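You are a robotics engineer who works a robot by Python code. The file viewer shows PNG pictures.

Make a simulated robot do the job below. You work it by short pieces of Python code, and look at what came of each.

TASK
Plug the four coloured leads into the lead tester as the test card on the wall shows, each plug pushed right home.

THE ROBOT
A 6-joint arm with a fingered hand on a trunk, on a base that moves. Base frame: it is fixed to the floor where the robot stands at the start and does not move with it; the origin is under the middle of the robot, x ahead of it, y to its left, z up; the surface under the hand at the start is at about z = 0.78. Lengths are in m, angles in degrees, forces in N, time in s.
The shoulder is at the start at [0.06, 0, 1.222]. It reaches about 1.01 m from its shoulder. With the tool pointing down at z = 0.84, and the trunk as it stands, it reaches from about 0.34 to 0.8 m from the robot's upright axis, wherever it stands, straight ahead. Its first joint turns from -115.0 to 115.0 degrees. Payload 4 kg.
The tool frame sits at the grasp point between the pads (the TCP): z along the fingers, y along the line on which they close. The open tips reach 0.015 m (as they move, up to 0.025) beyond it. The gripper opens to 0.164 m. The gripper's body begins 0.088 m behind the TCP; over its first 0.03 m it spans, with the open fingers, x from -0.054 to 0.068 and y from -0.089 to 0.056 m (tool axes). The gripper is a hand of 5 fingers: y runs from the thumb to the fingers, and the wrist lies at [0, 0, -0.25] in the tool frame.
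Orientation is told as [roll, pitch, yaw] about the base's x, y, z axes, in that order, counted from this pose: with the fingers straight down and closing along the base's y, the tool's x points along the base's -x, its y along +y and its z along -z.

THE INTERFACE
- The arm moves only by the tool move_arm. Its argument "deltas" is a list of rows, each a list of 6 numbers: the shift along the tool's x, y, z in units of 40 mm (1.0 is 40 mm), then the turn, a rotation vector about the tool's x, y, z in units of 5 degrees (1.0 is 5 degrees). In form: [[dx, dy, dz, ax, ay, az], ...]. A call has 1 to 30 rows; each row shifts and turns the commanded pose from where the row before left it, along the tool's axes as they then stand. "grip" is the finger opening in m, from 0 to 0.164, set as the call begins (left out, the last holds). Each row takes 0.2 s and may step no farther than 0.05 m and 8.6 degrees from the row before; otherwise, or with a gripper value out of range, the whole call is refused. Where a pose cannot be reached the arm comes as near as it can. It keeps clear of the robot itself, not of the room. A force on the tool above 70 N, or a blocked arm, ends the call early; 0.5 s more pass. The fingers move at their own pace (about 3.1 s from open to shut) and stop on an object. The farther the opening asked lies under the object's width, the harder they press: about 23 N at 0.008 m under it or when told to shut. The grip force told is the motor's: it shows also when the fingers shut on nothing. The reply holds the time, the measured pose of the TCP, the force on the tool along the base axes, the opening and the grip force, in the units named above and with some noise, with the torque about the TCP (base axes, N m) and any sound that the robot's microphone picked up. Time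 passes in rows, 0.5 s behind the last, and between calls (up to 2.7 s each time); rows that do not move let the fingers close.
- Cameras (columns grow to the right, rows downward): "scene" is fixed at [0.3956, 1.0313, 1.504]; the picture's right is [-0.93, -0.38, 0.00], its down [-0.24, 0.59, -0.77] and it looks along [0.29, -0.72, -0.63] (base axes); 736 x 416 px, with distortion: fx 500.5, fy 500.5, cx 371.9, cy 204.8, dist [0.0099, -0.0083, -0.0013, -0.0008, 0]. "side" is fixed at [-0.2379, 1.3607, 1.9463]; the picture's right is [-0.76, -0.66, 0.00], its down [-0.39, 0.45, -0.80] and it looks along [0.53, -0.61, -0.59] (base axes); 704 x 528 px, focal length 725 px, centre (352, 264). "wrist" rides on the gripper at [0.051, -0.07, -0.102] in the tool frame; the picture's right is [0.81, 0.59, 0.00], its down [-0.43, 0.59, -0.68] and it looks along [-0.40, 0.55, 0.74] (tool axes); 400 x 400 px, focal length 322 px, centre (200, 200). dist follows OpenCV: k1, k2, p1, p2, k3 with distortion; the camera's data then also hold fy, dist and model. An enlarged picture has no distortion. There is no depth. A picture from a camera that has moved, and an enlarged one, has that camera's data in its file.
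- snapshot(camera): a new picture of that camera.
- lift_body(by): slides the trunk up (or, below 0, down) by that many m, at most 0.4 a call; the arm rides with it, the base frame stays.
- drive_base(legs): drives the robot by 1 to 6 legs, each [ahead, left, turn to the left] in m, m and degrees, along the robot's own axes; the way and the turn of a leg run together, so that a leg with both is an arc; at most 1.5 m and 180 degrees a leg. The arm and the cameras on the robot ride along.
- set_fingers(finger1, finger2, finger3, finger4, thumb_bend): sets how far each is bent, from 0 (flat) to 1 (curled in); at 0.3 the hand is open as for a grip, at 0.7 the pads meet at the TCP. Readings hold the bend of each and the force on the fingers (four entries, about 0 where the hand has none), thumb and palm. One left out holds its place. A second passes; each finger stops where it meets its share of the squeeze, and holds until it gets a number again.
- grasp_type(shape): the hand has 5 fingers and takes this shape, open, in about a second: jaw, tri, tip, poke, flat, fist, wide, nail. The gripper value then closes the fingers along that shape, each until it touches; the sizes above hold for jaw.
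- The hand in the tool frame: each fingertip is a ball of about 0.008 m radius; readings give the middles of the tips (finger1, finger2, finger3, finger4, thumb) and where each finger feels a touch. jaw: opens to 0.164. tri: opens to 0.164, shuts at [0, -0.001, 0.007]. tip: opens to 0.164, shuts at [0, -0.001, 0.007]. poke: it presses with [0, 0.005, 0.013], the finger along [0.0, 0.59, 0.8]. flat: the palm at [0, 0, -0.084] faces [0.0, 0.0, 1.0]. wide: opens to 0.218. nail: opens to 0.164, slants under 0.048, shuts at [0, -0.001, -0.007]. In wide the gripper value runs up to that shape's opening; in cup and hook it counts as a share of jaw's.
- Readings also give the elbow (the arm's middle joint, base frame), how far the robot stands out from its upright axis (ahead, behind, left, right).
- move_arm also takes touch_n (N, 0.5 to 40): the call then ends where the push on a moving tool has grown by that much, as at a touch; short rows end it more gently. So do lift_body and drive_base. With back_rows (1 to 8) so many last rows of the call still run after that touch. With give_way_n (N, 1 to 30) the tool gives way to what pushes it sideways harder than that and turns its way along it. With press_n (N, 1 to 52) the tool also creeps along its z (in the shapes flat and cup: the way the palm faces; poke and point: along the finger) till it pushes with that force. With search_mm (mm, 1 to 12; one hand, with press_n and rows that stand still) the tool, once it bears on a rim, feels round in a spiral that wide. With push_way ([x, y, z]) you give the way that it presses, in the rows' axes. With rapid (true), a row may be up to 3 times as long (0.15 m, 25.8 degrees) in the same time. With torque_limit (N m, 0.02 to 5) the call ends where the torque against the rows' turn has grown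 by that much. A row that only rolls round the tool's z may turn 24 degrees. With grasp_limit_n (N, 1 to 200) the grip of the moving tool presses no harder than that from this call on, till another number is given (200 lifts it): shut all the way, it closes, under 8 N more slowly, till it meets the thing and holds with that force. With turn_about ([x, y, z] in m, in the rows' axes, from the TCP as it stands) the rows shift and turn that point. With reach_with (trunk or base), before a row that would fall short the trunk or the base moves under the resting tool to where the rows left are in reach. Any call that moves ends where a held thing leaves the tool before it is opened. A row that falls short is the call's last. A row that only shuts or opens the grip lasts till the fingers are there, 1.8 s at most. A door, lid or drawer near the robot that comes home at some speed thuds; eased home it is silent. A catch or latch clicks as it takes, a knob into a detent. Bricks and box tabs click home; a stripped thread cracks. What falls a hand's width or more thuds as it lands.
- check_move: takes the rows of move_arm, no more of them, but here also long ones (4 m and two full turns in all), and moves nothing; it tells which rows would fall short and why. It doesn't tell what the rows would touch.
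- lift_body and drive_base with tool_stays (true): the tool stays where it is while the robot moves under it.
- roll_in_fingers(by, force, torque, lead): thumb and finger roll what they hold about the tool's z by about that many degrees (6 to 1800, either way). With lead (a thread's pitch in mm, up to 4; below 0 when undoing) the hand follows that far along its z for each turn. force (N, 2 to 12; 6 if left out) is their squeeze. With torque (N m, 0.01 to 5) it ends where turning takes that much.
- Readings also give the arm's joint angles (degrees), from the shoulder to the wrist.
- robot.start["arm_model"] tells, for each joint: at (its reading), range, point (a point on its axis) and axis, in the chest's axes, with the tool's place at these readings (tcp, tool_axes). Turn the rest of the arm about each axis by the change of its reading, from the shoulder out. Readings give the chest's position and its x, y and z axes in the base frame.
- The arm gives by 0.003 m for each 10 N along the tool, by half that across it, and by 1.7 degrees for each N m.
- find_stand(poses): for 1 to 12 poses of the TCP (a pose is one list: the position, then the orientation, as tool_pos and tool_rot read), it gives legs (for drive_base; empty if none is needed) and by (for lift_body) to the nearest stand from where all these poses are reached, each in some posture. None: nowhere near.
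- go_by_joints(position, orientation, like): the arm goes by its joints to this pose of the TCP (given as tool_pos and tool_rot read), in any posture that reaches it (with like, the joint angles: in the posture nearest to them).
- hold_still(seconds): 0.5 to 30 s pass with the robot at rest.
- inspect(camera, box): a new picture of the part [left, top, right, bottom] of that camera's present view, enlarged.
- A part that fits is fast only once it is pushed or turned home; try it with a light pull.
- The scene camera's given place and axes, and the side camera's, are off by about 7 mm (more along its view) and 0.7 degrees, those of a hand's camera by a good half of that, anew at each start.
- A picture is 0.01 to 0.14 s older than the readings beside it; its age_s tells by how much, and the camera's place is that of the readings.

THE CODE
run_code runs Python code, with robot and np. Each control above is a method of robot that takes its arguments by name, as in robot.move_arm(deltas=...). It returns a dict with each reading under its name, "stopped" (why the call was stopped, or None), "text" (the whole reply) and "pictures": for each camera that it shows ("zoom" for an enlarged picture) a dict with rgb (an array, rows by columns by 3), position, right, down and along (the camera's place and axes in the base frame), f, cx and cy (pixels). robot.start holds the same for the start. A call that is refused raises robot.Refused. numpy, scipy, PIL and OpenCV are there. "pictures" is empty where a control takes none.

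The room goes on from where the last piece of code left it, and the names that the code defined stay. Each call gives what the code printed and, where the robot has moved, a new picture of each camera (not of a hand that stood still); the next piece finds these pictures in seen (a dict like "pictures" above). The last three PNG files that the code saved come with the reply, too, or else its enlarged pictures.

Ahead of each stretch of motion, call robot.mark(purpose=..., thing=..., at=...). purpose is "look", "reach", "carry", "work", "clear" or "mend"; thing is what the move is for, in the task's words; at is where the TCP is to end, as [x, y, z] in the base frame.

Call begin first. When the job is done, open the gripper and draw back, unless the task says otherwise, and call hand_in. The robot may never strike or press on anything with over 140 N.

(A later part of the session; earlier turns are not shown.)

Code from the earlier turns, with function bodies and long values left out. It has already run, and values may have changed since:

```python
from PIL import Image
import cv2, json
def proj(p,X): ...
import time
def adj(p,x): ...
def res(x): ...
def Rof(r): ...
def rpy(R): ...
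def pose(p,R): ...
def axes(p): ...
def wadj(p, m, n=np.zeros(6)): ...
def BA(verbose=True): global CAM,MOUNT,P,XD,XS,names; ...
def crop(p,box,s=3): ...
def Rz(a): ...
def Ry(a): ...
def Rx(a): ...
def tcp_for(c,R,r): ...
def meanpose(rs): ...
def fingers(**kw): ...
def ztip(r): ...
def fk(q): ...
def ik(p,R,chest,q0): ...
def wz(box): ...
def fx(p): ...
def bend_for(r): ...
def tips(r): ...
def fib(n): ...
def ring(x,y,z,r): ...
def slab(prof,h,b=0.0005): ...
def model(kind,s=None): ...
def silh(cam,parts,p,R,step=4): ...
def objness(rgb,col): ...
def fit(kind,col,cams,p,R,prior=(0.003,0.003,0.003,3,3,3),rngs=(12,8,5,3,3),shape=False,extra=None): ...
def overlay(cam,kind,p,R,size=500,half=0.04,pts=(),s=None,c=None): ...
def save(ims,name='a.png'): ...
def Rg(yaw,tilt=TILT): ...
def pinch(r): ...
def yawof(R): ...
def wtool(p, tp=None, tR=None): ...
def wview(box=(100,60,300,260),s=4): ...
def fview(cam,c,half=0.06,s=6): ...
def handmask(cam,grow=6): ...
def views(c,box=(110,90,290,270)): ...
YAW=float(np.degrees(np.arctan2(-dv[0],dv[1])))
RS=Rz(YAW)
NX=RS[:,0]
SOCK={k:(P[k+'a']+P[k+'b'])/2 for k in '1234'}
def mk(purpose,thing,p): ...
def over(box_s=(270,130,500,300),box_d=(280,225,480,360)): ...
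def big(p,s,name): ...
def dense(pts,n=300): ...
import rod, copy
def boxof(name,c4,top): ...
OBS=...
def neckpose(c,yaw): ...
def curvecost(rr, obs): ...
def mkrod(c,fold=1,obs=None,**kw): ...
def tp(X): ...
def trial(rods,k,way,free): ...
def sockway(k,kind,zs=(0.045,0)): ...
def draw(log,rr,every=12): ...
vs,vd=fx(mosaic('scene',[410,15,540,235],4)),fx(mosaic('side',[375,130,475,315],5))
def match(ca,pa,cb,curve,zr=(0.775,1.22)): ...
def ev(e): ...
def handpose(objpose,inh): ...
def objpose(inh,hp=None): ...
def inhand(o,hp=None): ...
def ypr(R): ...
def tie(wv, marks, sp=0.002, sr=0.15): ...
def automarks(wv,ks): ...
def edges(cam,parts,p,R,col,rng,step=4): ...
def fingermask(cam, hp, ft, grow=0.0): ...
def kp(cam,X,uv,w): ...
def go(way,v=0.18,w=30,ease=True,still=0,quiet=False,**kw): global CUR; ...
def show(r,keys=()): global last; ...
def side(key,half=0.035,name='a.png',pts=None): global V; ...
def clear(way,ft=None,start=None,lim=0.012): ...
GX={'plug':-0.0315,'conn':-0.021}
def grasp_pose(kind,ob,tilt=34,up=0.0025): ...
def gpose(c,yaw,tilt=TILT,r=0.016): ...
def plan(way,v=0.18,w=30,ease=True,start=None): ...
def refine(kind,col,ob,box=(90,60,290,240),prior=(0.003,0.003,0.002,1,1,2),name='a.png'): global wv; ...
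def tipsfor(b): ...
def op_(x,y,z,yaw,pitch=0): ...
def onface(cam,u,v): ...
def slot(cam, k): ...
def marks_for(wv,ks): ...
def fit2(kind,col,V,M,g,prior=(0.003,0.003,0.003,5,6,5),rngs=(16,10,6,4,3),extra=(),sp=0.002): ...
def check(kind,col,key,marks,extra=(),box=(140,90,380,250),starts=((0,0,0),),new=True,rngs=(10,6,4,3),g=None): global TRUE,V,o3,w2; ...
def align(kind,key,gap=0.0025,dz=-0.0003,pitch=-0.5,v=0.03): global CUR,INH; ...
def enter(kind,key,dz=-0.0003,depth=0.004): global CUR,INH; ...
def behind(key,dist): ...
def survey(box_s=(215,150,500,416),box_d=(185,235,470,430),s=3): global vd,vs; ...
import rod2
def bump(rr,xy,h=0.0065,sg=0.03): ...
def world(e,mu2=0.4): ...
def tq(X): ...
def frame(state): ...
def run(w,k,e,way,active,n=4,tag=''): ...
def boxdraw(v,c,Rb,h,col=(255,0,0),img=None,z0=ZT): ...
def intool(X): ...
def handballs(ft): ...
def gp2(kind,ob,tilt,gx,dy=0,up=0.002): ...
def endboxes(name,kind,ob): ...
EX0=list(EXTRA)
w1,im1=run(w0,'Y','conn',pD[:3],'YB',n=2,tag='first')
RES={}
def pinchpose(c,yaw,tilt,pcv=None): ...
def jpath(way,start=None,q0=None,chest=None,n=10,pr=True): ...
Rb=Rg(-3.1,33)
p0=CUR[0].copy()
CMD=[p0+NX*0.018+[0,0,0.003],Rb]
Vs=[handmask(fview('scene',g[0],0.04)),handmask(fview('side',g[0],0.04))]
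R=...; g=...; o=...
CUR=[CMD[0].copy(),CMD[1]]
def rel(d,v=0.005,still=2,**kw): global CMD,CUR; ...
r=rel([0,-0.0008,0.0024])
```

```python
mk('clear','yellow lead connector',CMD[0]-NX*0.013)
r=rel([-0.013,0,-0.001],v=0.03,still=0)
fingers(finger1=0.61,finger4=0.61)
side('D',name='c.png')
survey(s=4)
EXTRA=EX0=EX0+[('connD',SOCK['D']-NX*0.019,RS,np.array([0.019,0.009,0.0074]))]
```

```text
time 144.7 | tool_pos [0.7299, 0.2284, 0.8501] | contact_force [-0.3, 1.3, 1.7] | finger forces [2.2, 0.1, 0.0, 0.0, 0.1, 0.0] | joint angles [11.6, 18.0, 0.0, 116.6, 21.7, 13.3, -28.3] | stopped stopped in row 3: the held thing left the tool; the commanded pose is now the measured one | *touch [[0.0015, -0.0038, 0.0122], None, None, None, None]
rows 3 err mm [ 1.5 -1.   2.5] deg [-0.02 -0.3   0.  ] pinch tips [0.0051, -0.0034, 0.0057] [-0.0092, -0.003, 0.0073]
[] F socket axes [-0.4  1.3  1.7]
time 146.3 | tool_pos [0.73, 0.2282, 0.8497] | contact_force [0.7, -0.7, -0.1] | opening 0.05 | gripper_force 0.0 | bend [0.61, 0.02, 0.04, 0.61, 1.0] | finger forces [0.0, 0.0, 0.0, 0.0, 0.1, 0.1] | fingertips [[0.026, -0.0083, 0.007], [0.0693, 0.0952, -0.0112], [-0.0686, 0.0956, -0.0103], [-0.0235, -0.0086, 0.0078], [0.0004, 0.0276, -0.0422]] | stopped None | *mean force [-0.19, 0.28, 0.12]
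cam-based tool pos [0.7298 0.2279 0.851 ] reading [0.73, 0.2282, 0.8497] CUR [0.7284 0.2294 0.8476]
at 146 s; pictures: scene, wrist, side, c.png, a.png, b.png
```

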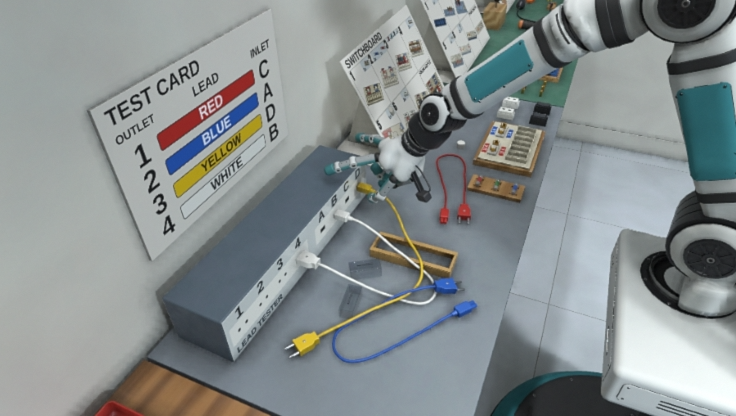

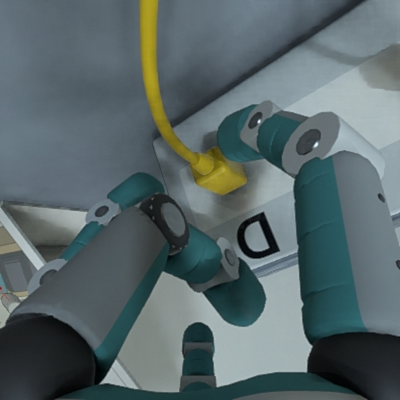

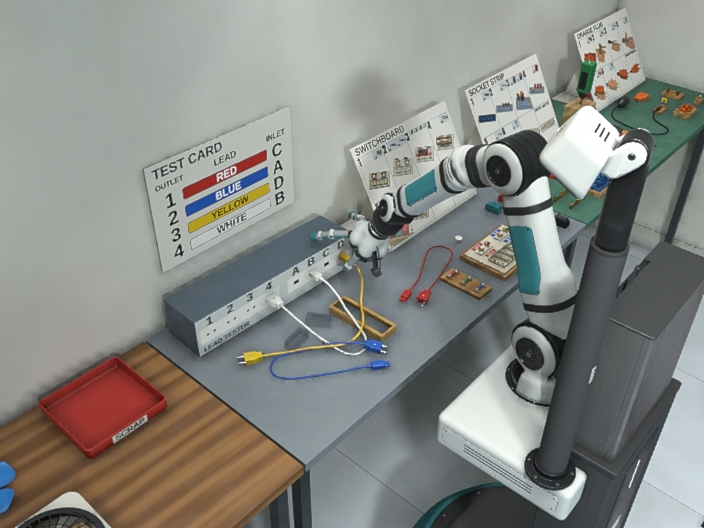

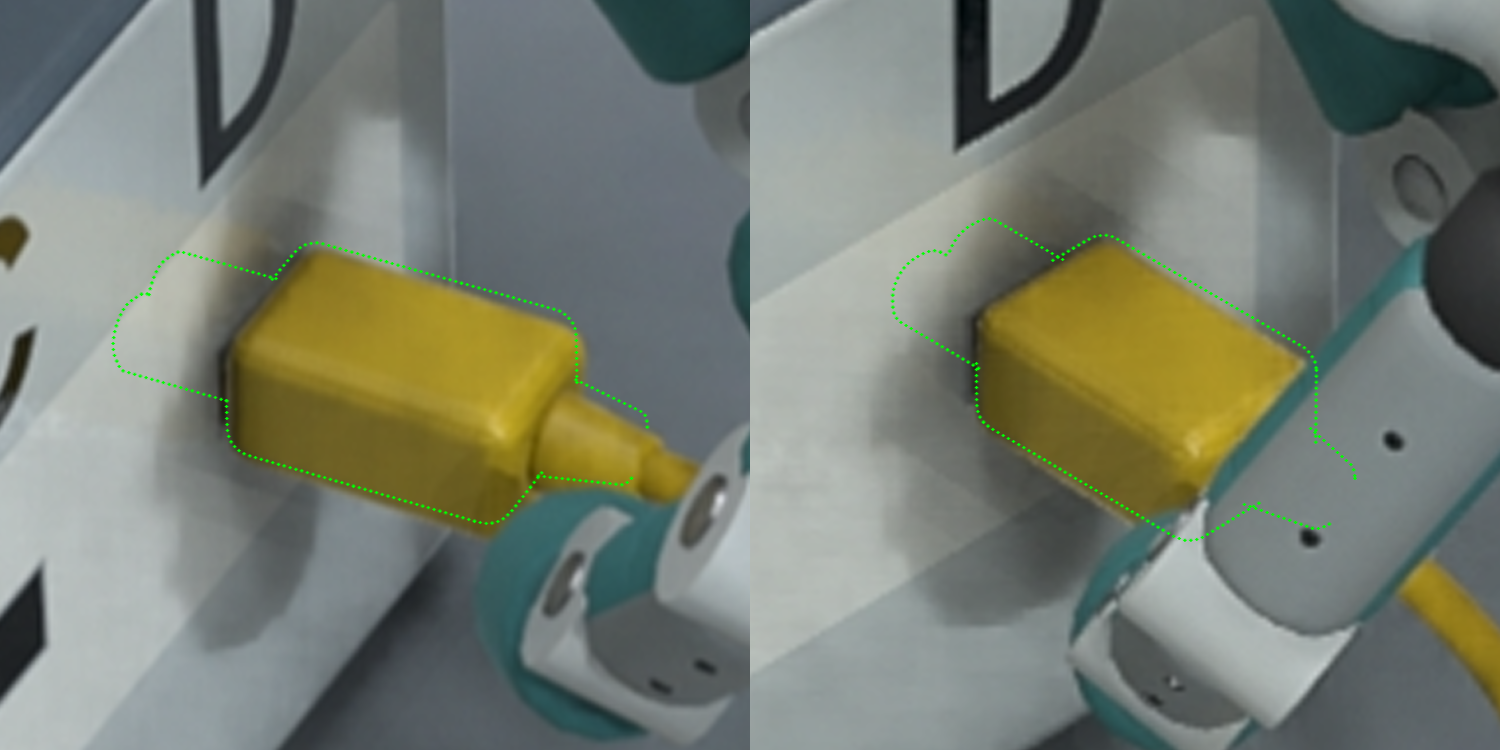

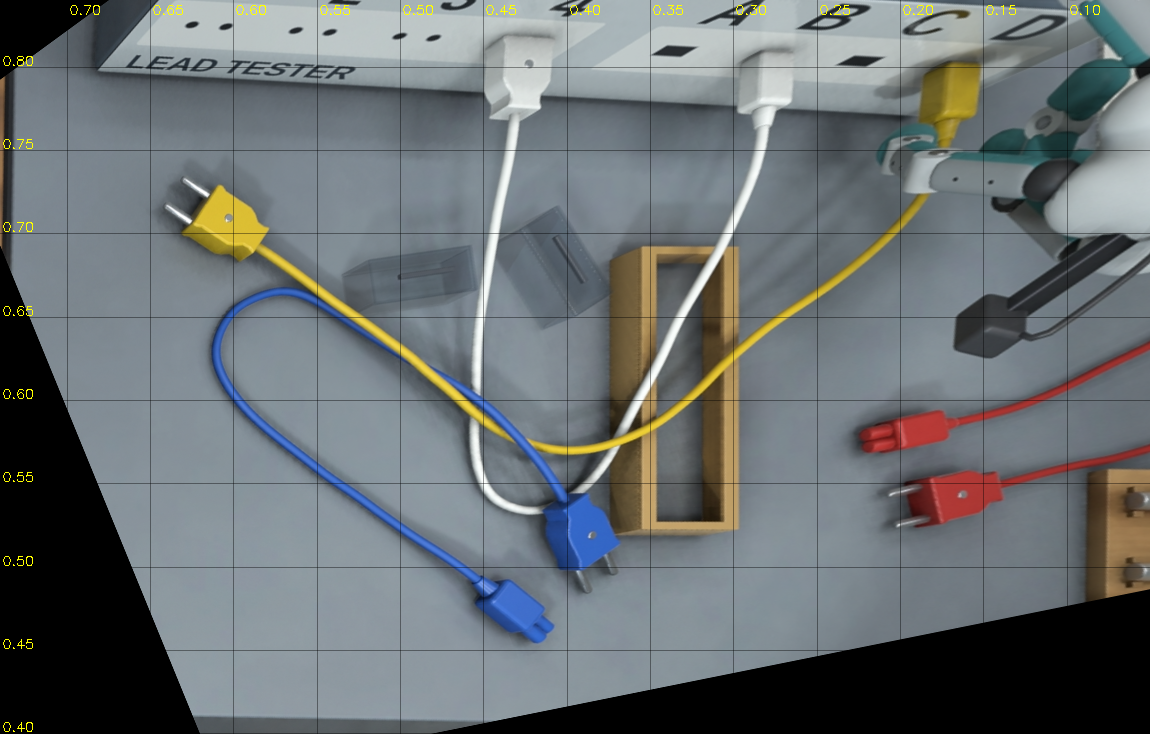

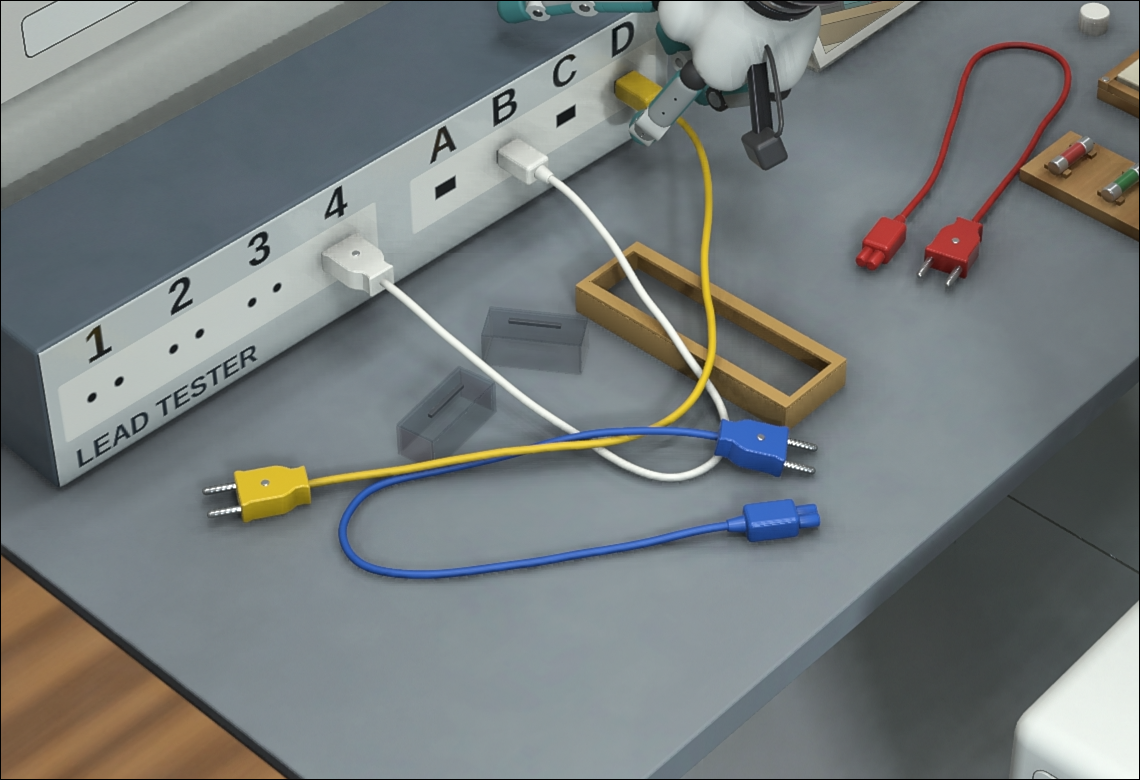

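```python
NOW={}
ims=[]
for nm,kind,g in (('Yp','plug',op_(0.713,0.619,0.7867,57)),('Bp','plug',op_(0.501,0.386,0.787,-155,12)),('Bc','conn',op_(0.466,0.424,0.7867,-132)),('Rp','plug',op_(0.538,0.191,0.7867,103)),('Rc','conn',op_(0.578,0.211,0.7867,100))):
    Vs=[fview('scene',g[0],0.05),fview('side',g[0],0.05)]
    o=fit(kind,nm[0],Vs,*g,prior=(0.006,0.006,0.004,10,10,10),rngs=(30,20,12,8,5,3))
    o=fit(kind,nm[0],Vs,*o,prior=(0.003,0.003,0.003,6,6,6),rngs=(12,8,5,3))
    NOW[nm]=o; ims.append(np.concatenate([overlay(c_,kind,*o,size=380,half=0.04) for c_ in Vs],0))
save(ims)
```

```text
plug Y p [0.7133 0.6206 0.7861] ypr [56.96 -1.02 -0.4 ] n [166, 134] med 0.56
plug Y p [0.7133 0.6205 0.7861] ypr [56.95 -1.02 -0.45] n [165, 134] med 0.56
plug B p [0.5057 0.3891 0.7871] ypr [-146.22   10.18    0.89] n [143, 127] med 0.56
plug B p [0.5058 0.3891 0.7871] ypr [-146.     10.38    0.95] n [143, 127] med 0.53
conn B p [0.467  0.4247 0.7862] ypr [-129.21   -0.2    -1.32] n [105, 88] med 0.21
conn B p [0.467  0.4247 0.7862] ypr [-129.17   -0.15   -1.42] n [105, 88] med 0.22
plug R p [0.5382 0.1887 0.7859] ypr [103.16   0.61  -0.08] n [108, 95] med 0.33
plug R p [0.5382 0.1887 0.7859] ypr [103.17   0.67  -0.16] n [109, 95] med 0.33
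conn R p [0.5775 0.2108 0.7862] ypr [101.76  -0.04   0.87] n [70, 66] med 0.14
conn R p [0.5775 0.2108 0.7862] ypr [101.77  -0.03   0.9 ] n [70, 66] med 0.13
at 146 s; pictures: a.png
```

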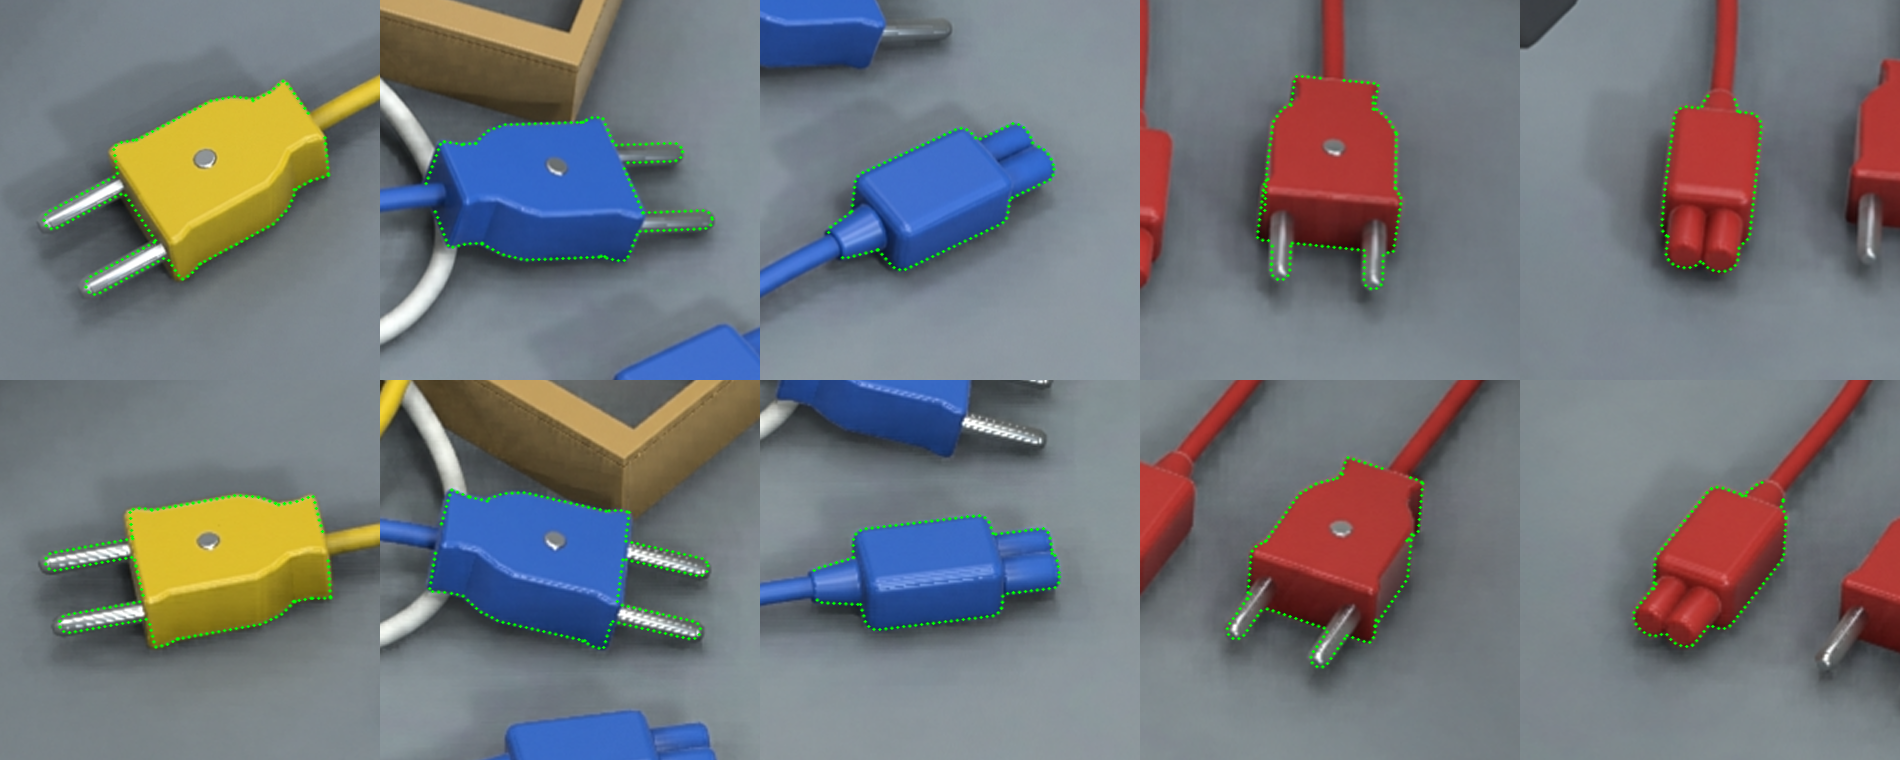

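```python
wN=copy.deepcopy(RES['a'][1])
for k,e,nm in (('B','plug','Bp'),('B','conn','Bc'),('Y','plug','Yp')):
    o=NOW[nm]; wN.move(k,e,[(o[0]+[0,0,0.0003],o[1])],active='YB')
wN.settle(30,'YB')
for k,e in (('B','plug'),('B','conn'),('Y','plug')): del wN.r[k].hold[e]
wN.settle(60,'YB')
for k in 'YB':
    for e in('plug','conn'): p,R=wN.r[k].end(e); print(k,e,np.round(p,3),ypr(R))
def simover(w,v,name='a.png'):
    im=v['rgb'].copy()
    for k,r in w.r.items():
        for X in r.nodes():
            u=proj(v,X); cv2.circle(im,(int(u[0]),int(u[1])),4,(255,0,255) if k=='B' else ((255,0,0) if k=='Y' else (0,200,0)),-1)
    Image.fromarray(im).save(name)
simover(wN,vd); simover(wN,vs,'b.png')
```

```text
Y plug [0.713 0.62  0.786] [56.4  1.3 -0.1]
Y conn [0.773 0.229 0.833] [-5.  -0.7 -0. ]
B plug [0.509 0.386 0.785] [-138.7   12.2   -1.3]
B conn [0.462 0.428 0.787] [-140.5   -1.9   -0.1]
at 146 s; pictures: a.png, b.png
```

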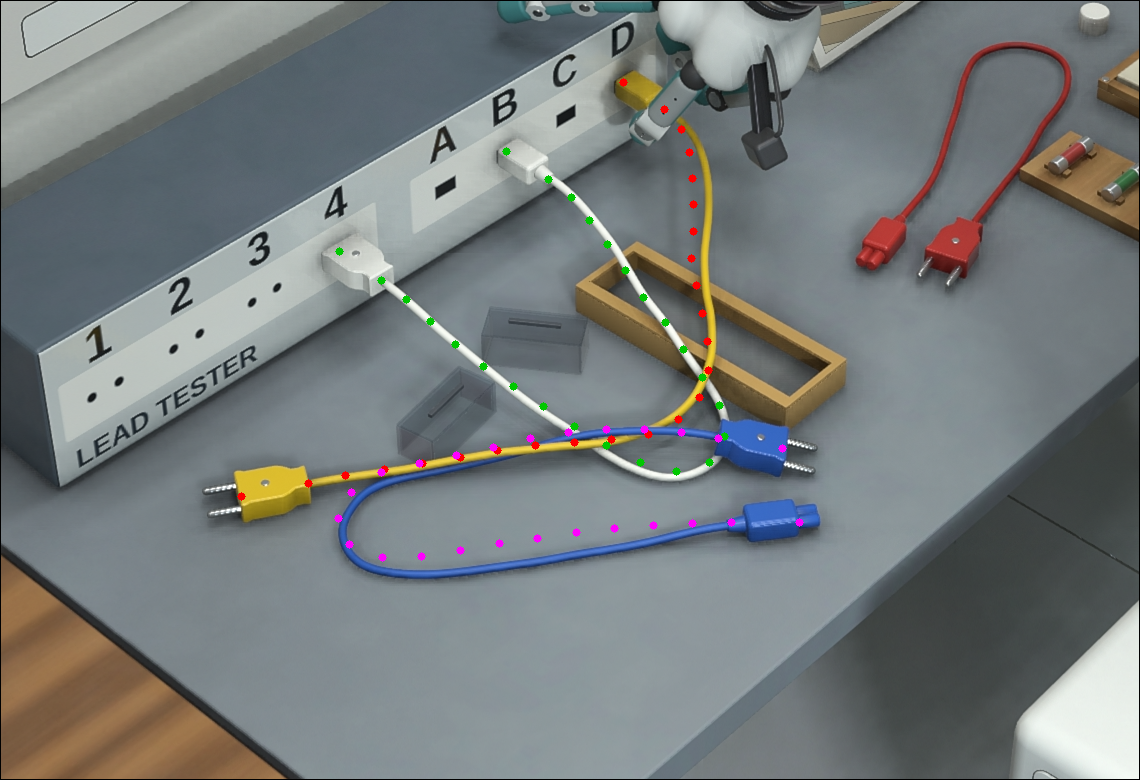

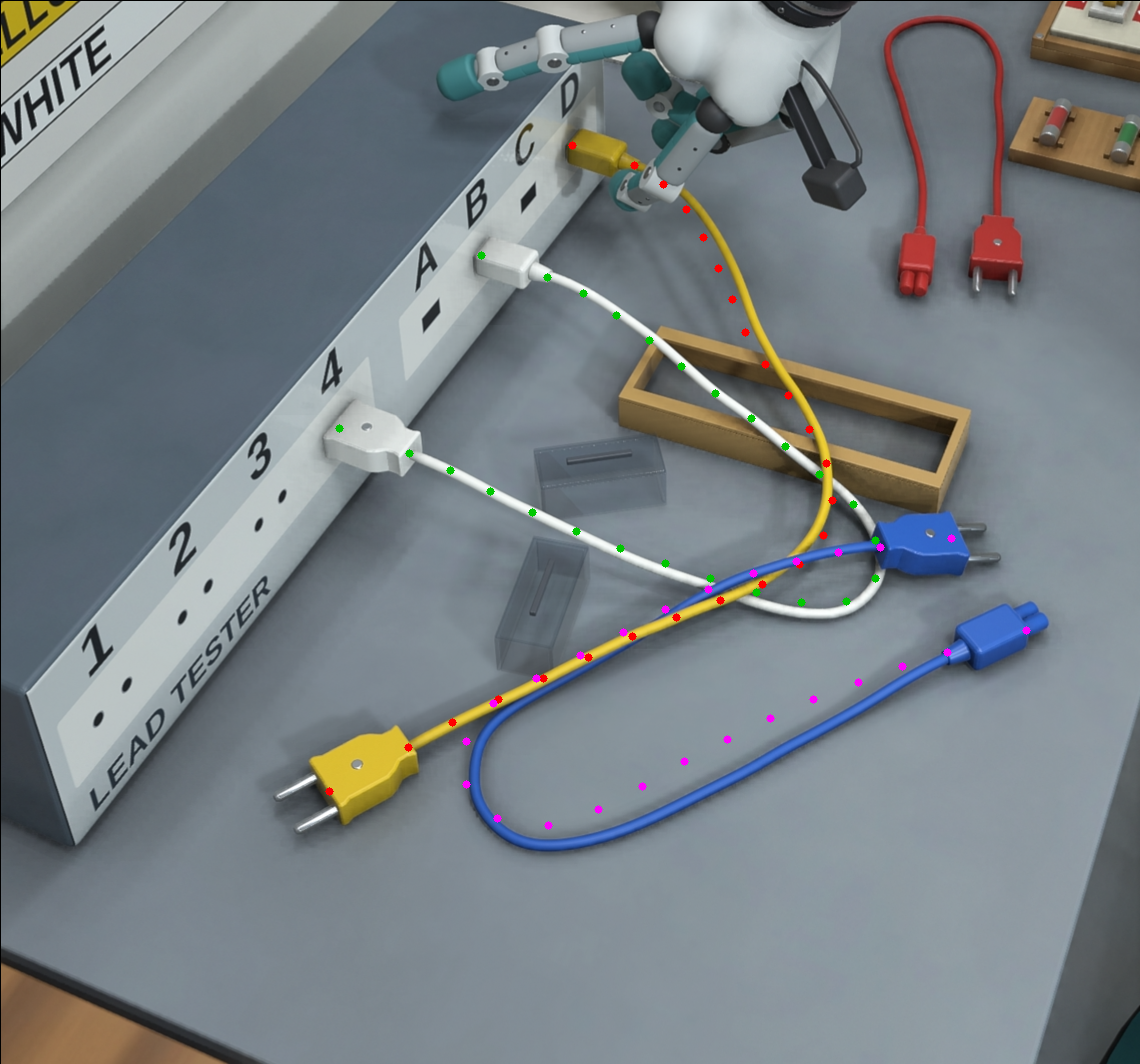

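```python
def load(w,k,e):
    s=w.r[k]; hp,hR=s.hold[e]; q,qR=s.end(e)
    F=300*(q-hp); M=0.5*rod.rlog(qR@hR.T); c=q+qR@[GX[e],0,0.002]
    Mp=M+np.cross(q-c,F); return qR.T@F,qR.T@Mp
def run2(w,k,e,way,active,n=4,tag='',free=True):
    w=copy.deepcopy(w); log=[]; t0=time.time(); L=[]
    for q in way:
        w.move(k,e,[q],log=log,active=active); w.settle(4,active); F,M=load(w,k,e); L.append((np.round(np.linalg.norm(F),2),np.round(M*1000,1)))
    w.settle(40,active)
    mx={o:(round(float(max(np.linalg.norm(F[o][:2]) for _,F in log)),3),int(sum(np.linalg.norm(F[o][:2])>0.02 for _,F in log))) for o in w.F}
    print(tag,'%.0fs'%(time.time()-t0),{a:b for a,b in mx.items() if b[0]>0.003 and a!='tester'})
    print('    load N, mNm(roll,pitch,yaw):',' '.join('%.2f%s'%(a,b) for a,b in L))
    for q in active:
        for en in('plug','conn'):
            if en not in w.r[q].hold: p,R=w.r[q].end(en); print('   ',q,en,np.round(p,3),ypr(R),'min x %.3f'%min(l[0][q][:,0].min() for l in log))
    return w,np.concatenate([frame(log[int(i)][0]) for i in np.linspace(0,len(log)-1,n+1)[1:-1]]+[frame({q:r.nodes() for q,r in w.r.items()})],1)
_,im=run2(w1,'Y','conn',[op_(0.68,0.34,0.925,-35,0),op_(0.68,0.341,0.928,-31,-12),op_(0.681,0.341,0.9315,-27.5,-25)],'YB',tag='calib')
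_,im=run2(wN,'Y','conn',[(SOCK['D']-NX*0.02,RS)],'YB',tag='calib D')
```

```text
calib 2s {}
    load N, mNm(roll,pitch,yaw): 0.22[  0.6 -11.7  -2.4] 0.13[ 0.7 -7.3 -2.9] 0.12[ 0.5 -4.7 -3.5]
    Y plug [0.723 0.637 0.786] [31.1  0.2 -0.5] min x 0.506
    B plug [0.48  0.428 0.786] [-119.     1.5   -0.1] min x 0.463
    B conn [0.463 0.44  0.786] [-124.8    1.6    1.2] min x 0.463
calib D 1s {'frame': (0.022, 4), 'cov1': (0.027, 3)}
    load N, mNm(roll,pitch,yaw): 0.13[ -0.   -3.3 -10.4]
    Y plug [0.713 0.62  0.786] [56.2  1.3 -0.2] min x 0.553
    B plug [0.509 0.385 0.785] [-134.    12.1   -0.9] min x 0.462
    B conn [0.462 0.428 0.787] [-141.    -1.9   -0.1] min x 0.462
at 146 s; pictures: none, as the robot has not moved
```

```python
ims=[]
st2=[op_(0.735,0.588,0.85,-5,-8),(SOCK['2']-NX*0.031,RS),(SOCK['2'],RS)]
pa=[op_(0.51,0.39,0.83,-140,-5),op_(0.60,0.38,0.90,-105,-25),op_(0.70,0.44,0.93,-60,-30),op_(0.72,0.54,0.91,-25,-25)]+st2
pb=[op_(0.51,0.39,0.83,-140,-5),op_(0.56,0.41,0.92,-115,-35),op_(0.62,0.48,1.0,-70,-50),op_(0.66,0.57,0.97,-30,-40),op_(0.70,0.59,0.90,-10,-22)]+st2
for nm,p_ in (('pa',pa),('pb',pb)):
    w_,im=run2(wN,'B','plug',p_,'YB',n=4,tag=nm); RES[nm]=w_; ims.append(im)
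pY=[op_(0.715,0.62,0.82,55,-5),op_(0.725,0.60,0.86,35,-10),op_(0.745,0.545,0.85,5,-8),(SOCK['3']-NX*0.031,RS),(SOCK['3'],RS)]
w_,im=run2(wN,'Y','plug',pY,'YB',n=4,tag='Y first'); RES['Y3']=w_; ims.append(im)
Image.fromarray(np.concatenate(ims,0)).save('a.png')
```

```text
pa 21s {'frame': (0.025, 3), 'cov1': (0.113, 62)}
    load N, mNm(roll,pitch,yaw): 0.18[-0.2 -2.   1.6] 0.19[-0.9 -3.4  1.4] 0.19[-2.5 -6.4  2.2] 0.30[-6.9 -4.7 13.5] 0.42[-10.2   7.9  18.5] 0.27[-1.2 -7.5  1.1] 0.28[-1.1 -7.2  1.8]
    Y plug [0.665 0.644 0.79 ] [74.2  9.8 -7.7] min x 0.556
    B conn [0.51  0.419 0.787] [-107.5   -1.8   -0.6] min x 0.462
pb 20s {'frame': (0.025, 5), 'cov1': (0.105, 38)}
    load N, mNm(roll,pitch,yaw): 0.18[-0.2 -2.   1.6] 0.18[-0.6 -1.3 -1.5] 0.19[-2.5 -5.1 -2.7] 0.12[-7.8 -3.7  6.3] 0.18[-10.7   5.7   9.4] 0.24[-10.8  11.9  11.7] 0.26[-9.5 11.5 14.3] 0.25[-1.1 -7.   4.2]
    Y plug [0.659 0.634 0.787] [74.  10.8 -8.2] min x 0.551
    B conn [0.467 0.397 0.787] [-121.4   -2.    -0.8] min x 0.462
Y first 7s {'frame': (0.066, 54), 'cov1': (0.117, 54)}
    load N, mNm(roll,pitch,yaw): 0.22[-0.4  1.3 -0.1] 0.25[-0.9 -1.4  4.5] 0.16[-0.5 -1.6  5.5] 0.22[-0.7 -2.4  7.9] 0.27[-0.5 -1.   7.8]
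    B plug [0.515 0.384 0.786] [-140.5   13.8   -0.6] min x 0.461
    B conn [0.461 0.428 0.787] [-142.    -2.    -0.1] min x 0.461
at 146 s; pictures: a.png
```

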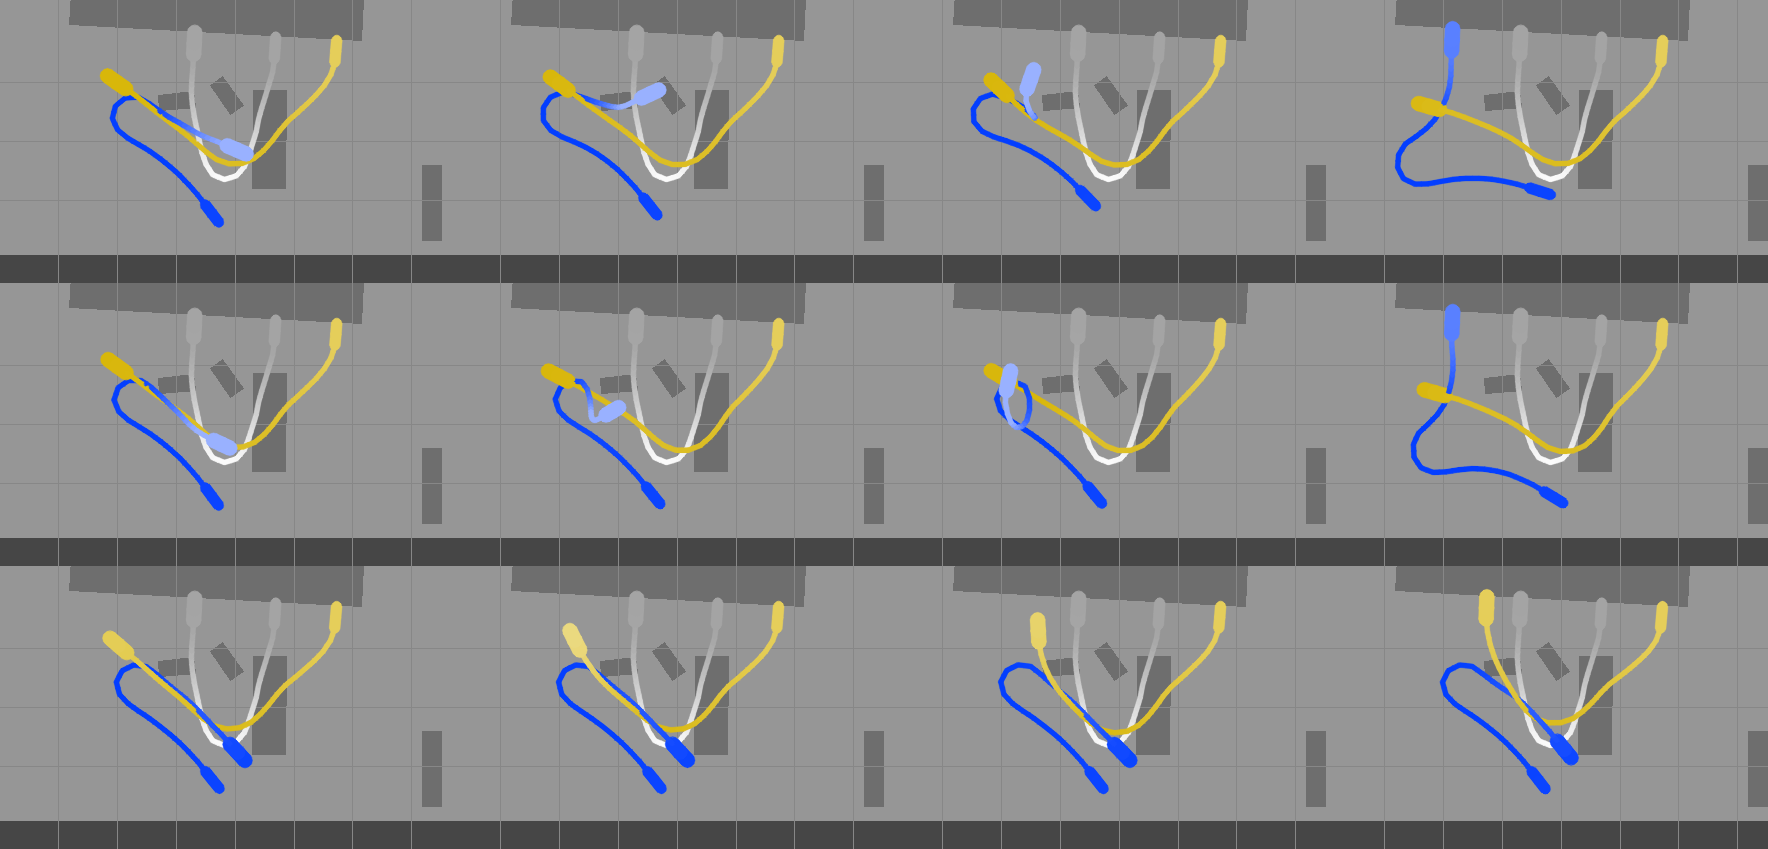

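```python
MOV={'cov1':(0.08,0.018),'cov2':(0.08,0.018),'frame':(0.3,0.05)}
_step0=rod2.World.step if not hasattr(rod2.World,'step0') else rod2.World.step0
rod2.World.step0=_step0
def step_m(w,*a,**kw):
    mv=w.step0(*a,**kw)
    if not getattr(w,'movable',False): return mv
    act=[k for k in w.r if kw.get('active') is None or k in kw['active']]
    obs=list(w.r[act[0]].obs); T={}
    for k in act:
        s=w.r[k]; X=s.pts(s.p,s.R); pen,nn=s.contacts(X)
        for o,ob in enumerate(s.obs):
            Nn=s.kc*np.maximum(pen[o+1],0); t=T.setdefault(ob[0],[np.zeros(3),0]); t[0]+=(Nn[:,None]*X).sum(0); t[1]+=Nn.sum()
    for o,ob in enumerate(obs):
        if ob[0] in MOV and T[ob[0]][1]>1e-4:
            F=w.F[ob[0]]; pc=T[ob[0]][0]/T[ob[0]][1]; mg,rho=MOV[ob[0]]; fm=0.5*(mg+max(-F[2],0))
            r=pc-ob[1]; M=r[0]*F[1]-r[1]*F[0]; u=np.array([F[0],F[1],M/rho]); n=np.linalg.norm(u)
            if n>fm:
                d=u/n*min((n-fm)/60*0.7,0.001)
                obs[o]=(ob[0],ob[1]+[d[0],d[1],0],Rz(np.degrees(d[2]/rho))@ob[2],ob[3]); mv=max(mv,np.abs(d).max())
    for s in w.r.values(): s.obs=obs
    return mv
rod2.World.step=step_m
def moved(w):
    out={}
    for a,b in zip(OBS,w.r['B' if 'B' in w.r else 'R'].obs):
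        d=np.linalg.norm(a[1]-b[1]); an=ypr(b[2]@a[2].T)[0]
        if d>0.0005: out[a[0]]=(round(d*1000,1),round(float(an),1))
    return out
wN.movable=True
w_=copy.deepcopy(wN); w_.settle(40,'YB'); print('static',moved(w_))
ims=[]
pc_=[op_(0.505,0.39,0.83,-142,-5),op_(0.53,0.39,0.90,-125,-30),op_(0.60,0.42,0.96,-95,-45),op_(0.70,0.50,0.97,-50,-40),op_(0.74,0.57,0.92,-20,-25)]+st2
for nm,p_ in (('pa',pa),('pc',pc_)):
    w_,im=run2(wN,'B','plug',p_,'YB',n=4,tag=nm); RES[nm]=w_; ims.append(im); print(moved(w_))
w_,im=run2(wN,'Y','plug',pY,'YB',n=4,tag='Y first'); RES['Y3']=w_; ims.append(im); print(moved(w_))
Image.fromarray(np.concatenate(ims,0)).save('a.png')
```

```text
static {}
pa 22s {'frame': (0.025, 3), 'cov1': (0.057, 52)}
    load N, mNm(roll,pitch,yaw): 0.18[-0.2 -1.9  1.4] 0.17[-0.7 -2.3  0.1] 0.19[-2.7 -6.4  2.6] 0.30[-7.1 -4.4 13.6] 0.41[-10.6   8.1  18. ] 0.27[-1.2 -7.5  1. ] 0.28[-1.1 -7.3  1.8]
    Y plug [0.666 0.643 0.79 ] [73.8 10.  -8.4] min x 0.556
    B conn [0.509 0.419 0.787] [-107.7   -1.8   -0.6] min x 0.462
{'cov1': (np.float64(3.6), -20.1)}
pc 28s {'frame': (0.025, 2), 'cov1': (0.047, 61)}
    load N, mNm(roll,pitch,yaw): 0.19[-0.2 -1.8  1.8] 0.19[-0.4  0.   0.1] 0.14[-1.7 -2.8 -0.5] 0.17[-5.6 -4.6  8.4] 0.19[-9.4  2.5 13.3] 0.26[-11.8  10.8  12.2] 0.27[-10.3  11.1  14.8] 0.25[-1.1 -7.1  4.2]
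    Y plug [0.663 0.635 0.787] [73.3 11.3 -8.3] min x 0.553
    B conn [0.473 0.399 0.787] [-120.8   -2.    -0.8] min x 0.459
{'cov1': (np.float64(2.7), -12.8)}
Y first 9s {'frame': (0.067, 54), 'cov1': (0.053, 22)}
    load N, mNm(roll,pitch,yaw): 0.21[-0.4  1.3 -0. ] 0.25[-0.9 -1.4  4.5] 0.16[-0.5 -1.6  5.6] 0.21[-0.7 -2.4  7.8] 0.24[-0.5 -1.2  7.3]
    B plug [0.516 0.386 0.786] [-140.2   13.9    0.1] min x 0.461
    B conn [0.461 0.428 0.787] [-143.    -2.     0.2] min x 0.461
{'cov1': (np.float64(2.2), -9.0)}
at 146 s; pictures: a.png
```

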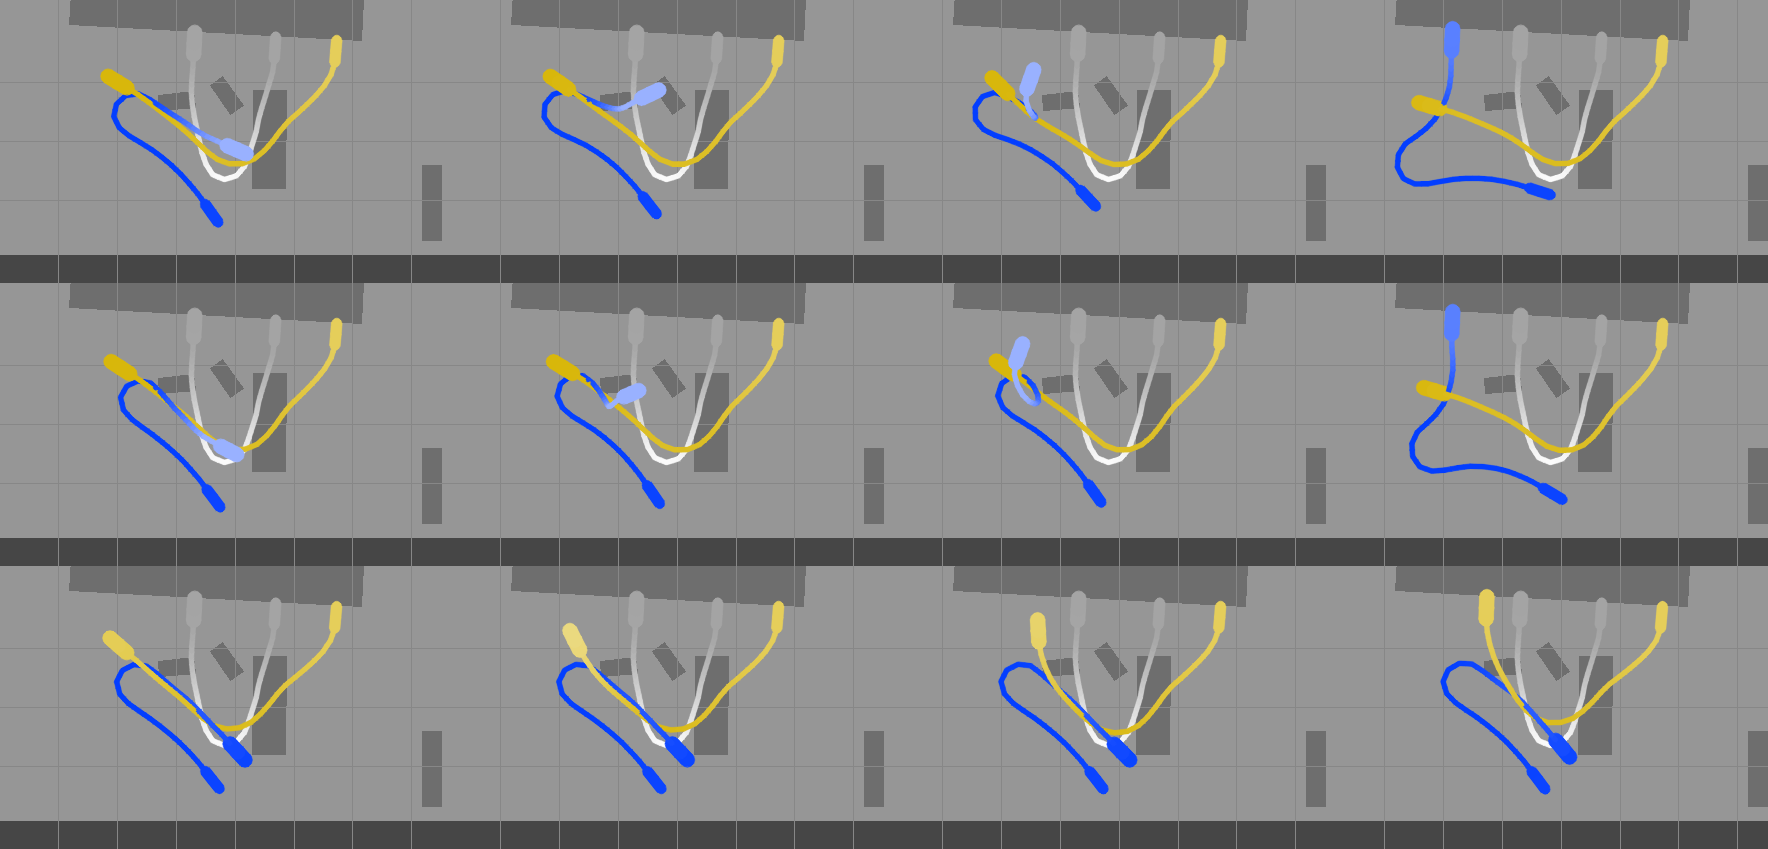

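```python
def run3(w,k,e,way,active,Mmax=0.0052,n=4,tag='',lim=(-80,30),final=None):
    # way: (x,y,z of the pinch, yaw, pitch)
    w=copy.deepcopy(w); s=w.r[k]; log=[]; t0=time.time(); L=[]; slip=0.
    p,R=s.end(e); y=ypr(R); a=np.r_[p+R@[GX[e],0,0],y[0]+360*round((way[0][3]-y[0])/360),y[1]]; zmax=0
    for q in way:
        b=np.array(q,float); nn=int(max(np.linalg.norm((b-a)[:3])/0.003,abs(b[3]-a[3])/1.7,abs(b[4]-a[4])/1.7))+1; Mx=np.zeros(3)
        for i in range(1,nn+1):
            x=a+(b-a)*i/nn; R=Rz(x[3])@Ry(x[4]+slip); s.hold[e]=(x[:3]-R@[GX[e],0,0],R)
            for j in range(6):
                if w.step(active=active)<0.007: break
            F,M=load(w,k,e); ex=np.sign(M[1])*max(abs(M[1])-Mmax,0); slip=float(np.clip(slip+np.clip(ex*1500,-2.5,2.5),lim[0]-x[4],lim[1]-x[4]))
            Mx=np.where(abs(M)>abs(Mx),M,Mx); log.append(({q_:r.nodes() for q_,r in w.r.items()},dict(w.F)))
        a=b; L.append('%.0f%s'%(slip,np.round(Mx*1000).astype(int)))
    if final is not None: w.move(k,e,final,log=log,active=active)
    w.settle(40,active)
    print(tag,'%.0fs'%(time.time()-t0),'moved',moved(w),'end load',np.round(load(w,k,e)[1]*1000,1)); print('    slip[max torque]:',' '.join(L))
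    for q in active:
        for en in('plug','conn'):
            if en not in w.r[q].hold: p,R=w.r[q].end(en); print('   ',q,en,np.round(p,3),ypr(R),'min x %.3f'%min(l[0][q][:,0].min() for l in log))
    w.log=None; globals()['LOG']=log
    return w,np.concatenate([frame(log[int(i)][0]) for i in np.linspace(0,len(log)-1,n+1)[1:-1]]+[frame({q:r.nodes() for q,r in w.r.items()})],1)
def sop(key,kind,d=None,dz=0,pitch=0):
    c=SOCK[key]-NX*((d or (0.028 if kind=='plug' else 0.021))-GX[kind]); return (c[0],c[1],c[2]+dz,YAW,pitch)
ims=[]
PB={'d':[(0.525,0.41,0.83,-146,0),(0.49,0.45,0.90,-150,0),(0.49,0.52,0.98,-135,0),(0.55,0.58,1.06,-90,0),(0.64,0.60,1.04,-45,0),(0.71,0.59,0.95,-15,0),sop('2','plug',0.035,0.03),sop('2','plug')],
    'e':[(0.525,0.41,0.83,-146,0),(0.50,0.42,0.92,-140,0),(0.53,0.43,1.02,-110,0),(0.62,0.45,1.08,-70,0),(0.72,0.50,1.05,-35,0),(0.75,0.56,0.97,-15,0),sop('2','plug',0.03,0.05),sop('2','plug')],
    'f':[(0.525,0.41,0.83,-146,0),(0.48,0.44,0.90,-145,0),(0.47,0.48,0.97,-120,0),(0.52,0.50,1.0,-80,0),(0.62,0.52,0.98,-40,0),(0.70,0.56,0.91,-15,0),sop('2','plug',0.03,0.02),sop('2','plug')]}
for nm,p_ in PB.items():
    w_,im=run3(wN,'B','plug',p_,'YB',Mmax=0.001,n=5,tag=nm,lim=(-60,20),final=[(SOCK['2']-NX*0.028,RS),(SOCK['2'],RS)]); RES[nm]=w_; ims.append(im)
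Image.fromarray(np.concatenate(ims,0)).save('a.png')
```

```text
d 26s moved {'cov1': (np.float64(2.6), 9.2)} end load [2.9 6.5 2. ]
    slip[max torque]: -8[ 0 -2  3] -25[ 0 -2  3] -56[-1 -2 -5] -60[ 1 -8 -5] -60[-1 -8  4] -25[ 1 -5  4] 18[2 2 2] 20[3 4 2]
    Y plug [0.587 0.586 0.786] [92.4  6.  -0.6] min x 0.516
    B conn [0.403 0.435 0.787] [-144.3   -0.5  177.7] min x 0.402
e 25s moved {'cov1': (np.float64(8.1), 29.9)} end load [-0.5  7.9 -2. ]
    slip[max torque]: -8[ 0 -2  3] -32[ 0 -2  3] -60[ 1 -2 -3] -60[ 1 -6 -2] -60[-1 -6  5] -31[-1  2  3] 12[-1  2  2] 20[-1  4 -1]
    Y plug [0.686 0.577 0.785] [57.   2.3  1.4] min x 0.534
    B conn [0.419 0.428 0.789] [-156.8   -4.8 -168. ] min x 0.385
f 22s moved {'cov1': (np.float64(3.7), 13.4)} end load [-0.8 -6.1  6.5]
    slip[max torque]: -8[ 0 -2  3] -25[ 0 -2  3] -56[-1 -2 -6] -60[-2 -6 -6] -60[-6 -6  6] -60[-8 -4 17] -50[ -7 -10  17] -38[-1  3 10]
    Y plug [0.638 0.607 0.787] [75.2  8.3 -6.7] min x 0.518
    B conn [0.419 0.332 0.787] [-132.    -2.3   -0.7] min x 0.392
at 146 s; pictures: none, as the robot has not moved
```

```python
import os; print(os.cpu_count(), len(os.sched_getaffinity(0)))
Image.fromarray(np.concatenate(ims,0)).save('b.png')
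```

```text
2 2
at 146 s; pictures: none, as the robot has not moved
```

View /tmp/b.png

```text
The path /tmp/b.png does not exist. Please provide a valid path.
```

```python
print(os.getcwd())
ims0=ims; ims=[]
fin2=[(SOCK['2']-NX*0.028,RS),(SOCK['2'],RS)]
PB={'g':[(0.525,0.405,0.83,-144,0),(0.52,0.40,0.91,-135,-30),(0.58,0.385,0.95,-112,-38),(0.68,0.40,0.97,-80,-42),(0.75,0.47,0.96,-50,-42),(0.75,0.55,0.93,-25,-35),sop('2','plug',0.028,0.04,-12),sop('2','plug')],
    'h':[(0.525,0.405,0.83,-144,0),(0.50,0.42,0.90,-140,-28),(0.52,0.44,0.94,-115,-45),(0.60,0.46,0.95,-75,-45),(0.68,0.50,0.92,-40,-35),(0.72,0.55,0.88,-15,-20),sop('2','plug',0.028,0.01,-5),sop('2','plug')]}
for nm,p_ in PB.items():
    w_,im=run3(wN,'B','plug',p_,'YB',n=5,tag=nm,final=fin2); RES[nm]=w_; ims.append(im)
Image.fromarray(np.concatenate(ims0+ims,0)).save('sim1.png')
```

```text
/workdir/runs/start0
g 22s moved {'cov1': (np.float64(13.9), 31.3)} end load [-0.9 -6.3  3.6]
    slip[max torque]: 0[ 0 -3  3] 0[ 0 -3  3] 0[-1 -2  1] 0[-1 -3  2] 0[-2 -4  4] -26[-3 -6  7] -27[-1 -6  7] -27[-1 -2  5]
    Y plug [0.642 0.633 0.788] [77.3  8.1 -7.7] min x 0.544
    B conn [0.448 0.385 0.787] [-122.6   -2.    -0.7] min x 0.422
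h 22s moved {'cov1': (np.float64(7.0), 25.2)} end load [-1.  -6.4  5.2]
    slip[max torque]: 0[ 0 -3  3] 0[ 0 -3  3] 0[-1 -1 -4] 0[-3 -5 -3] -0[-7 -5 12] 2[-9  6 15] 26[-11   6  15] 29[-11   6  10]
    Y plug [0.648 0.624 0.787] [74.2  8.9 -4.9] min x 0.542
    B conn [0.45  0.377 0.787] [-127.1   -2.    -0.9] min x 0.439
at 146 s; pictures: none, as the robot has not moved
```

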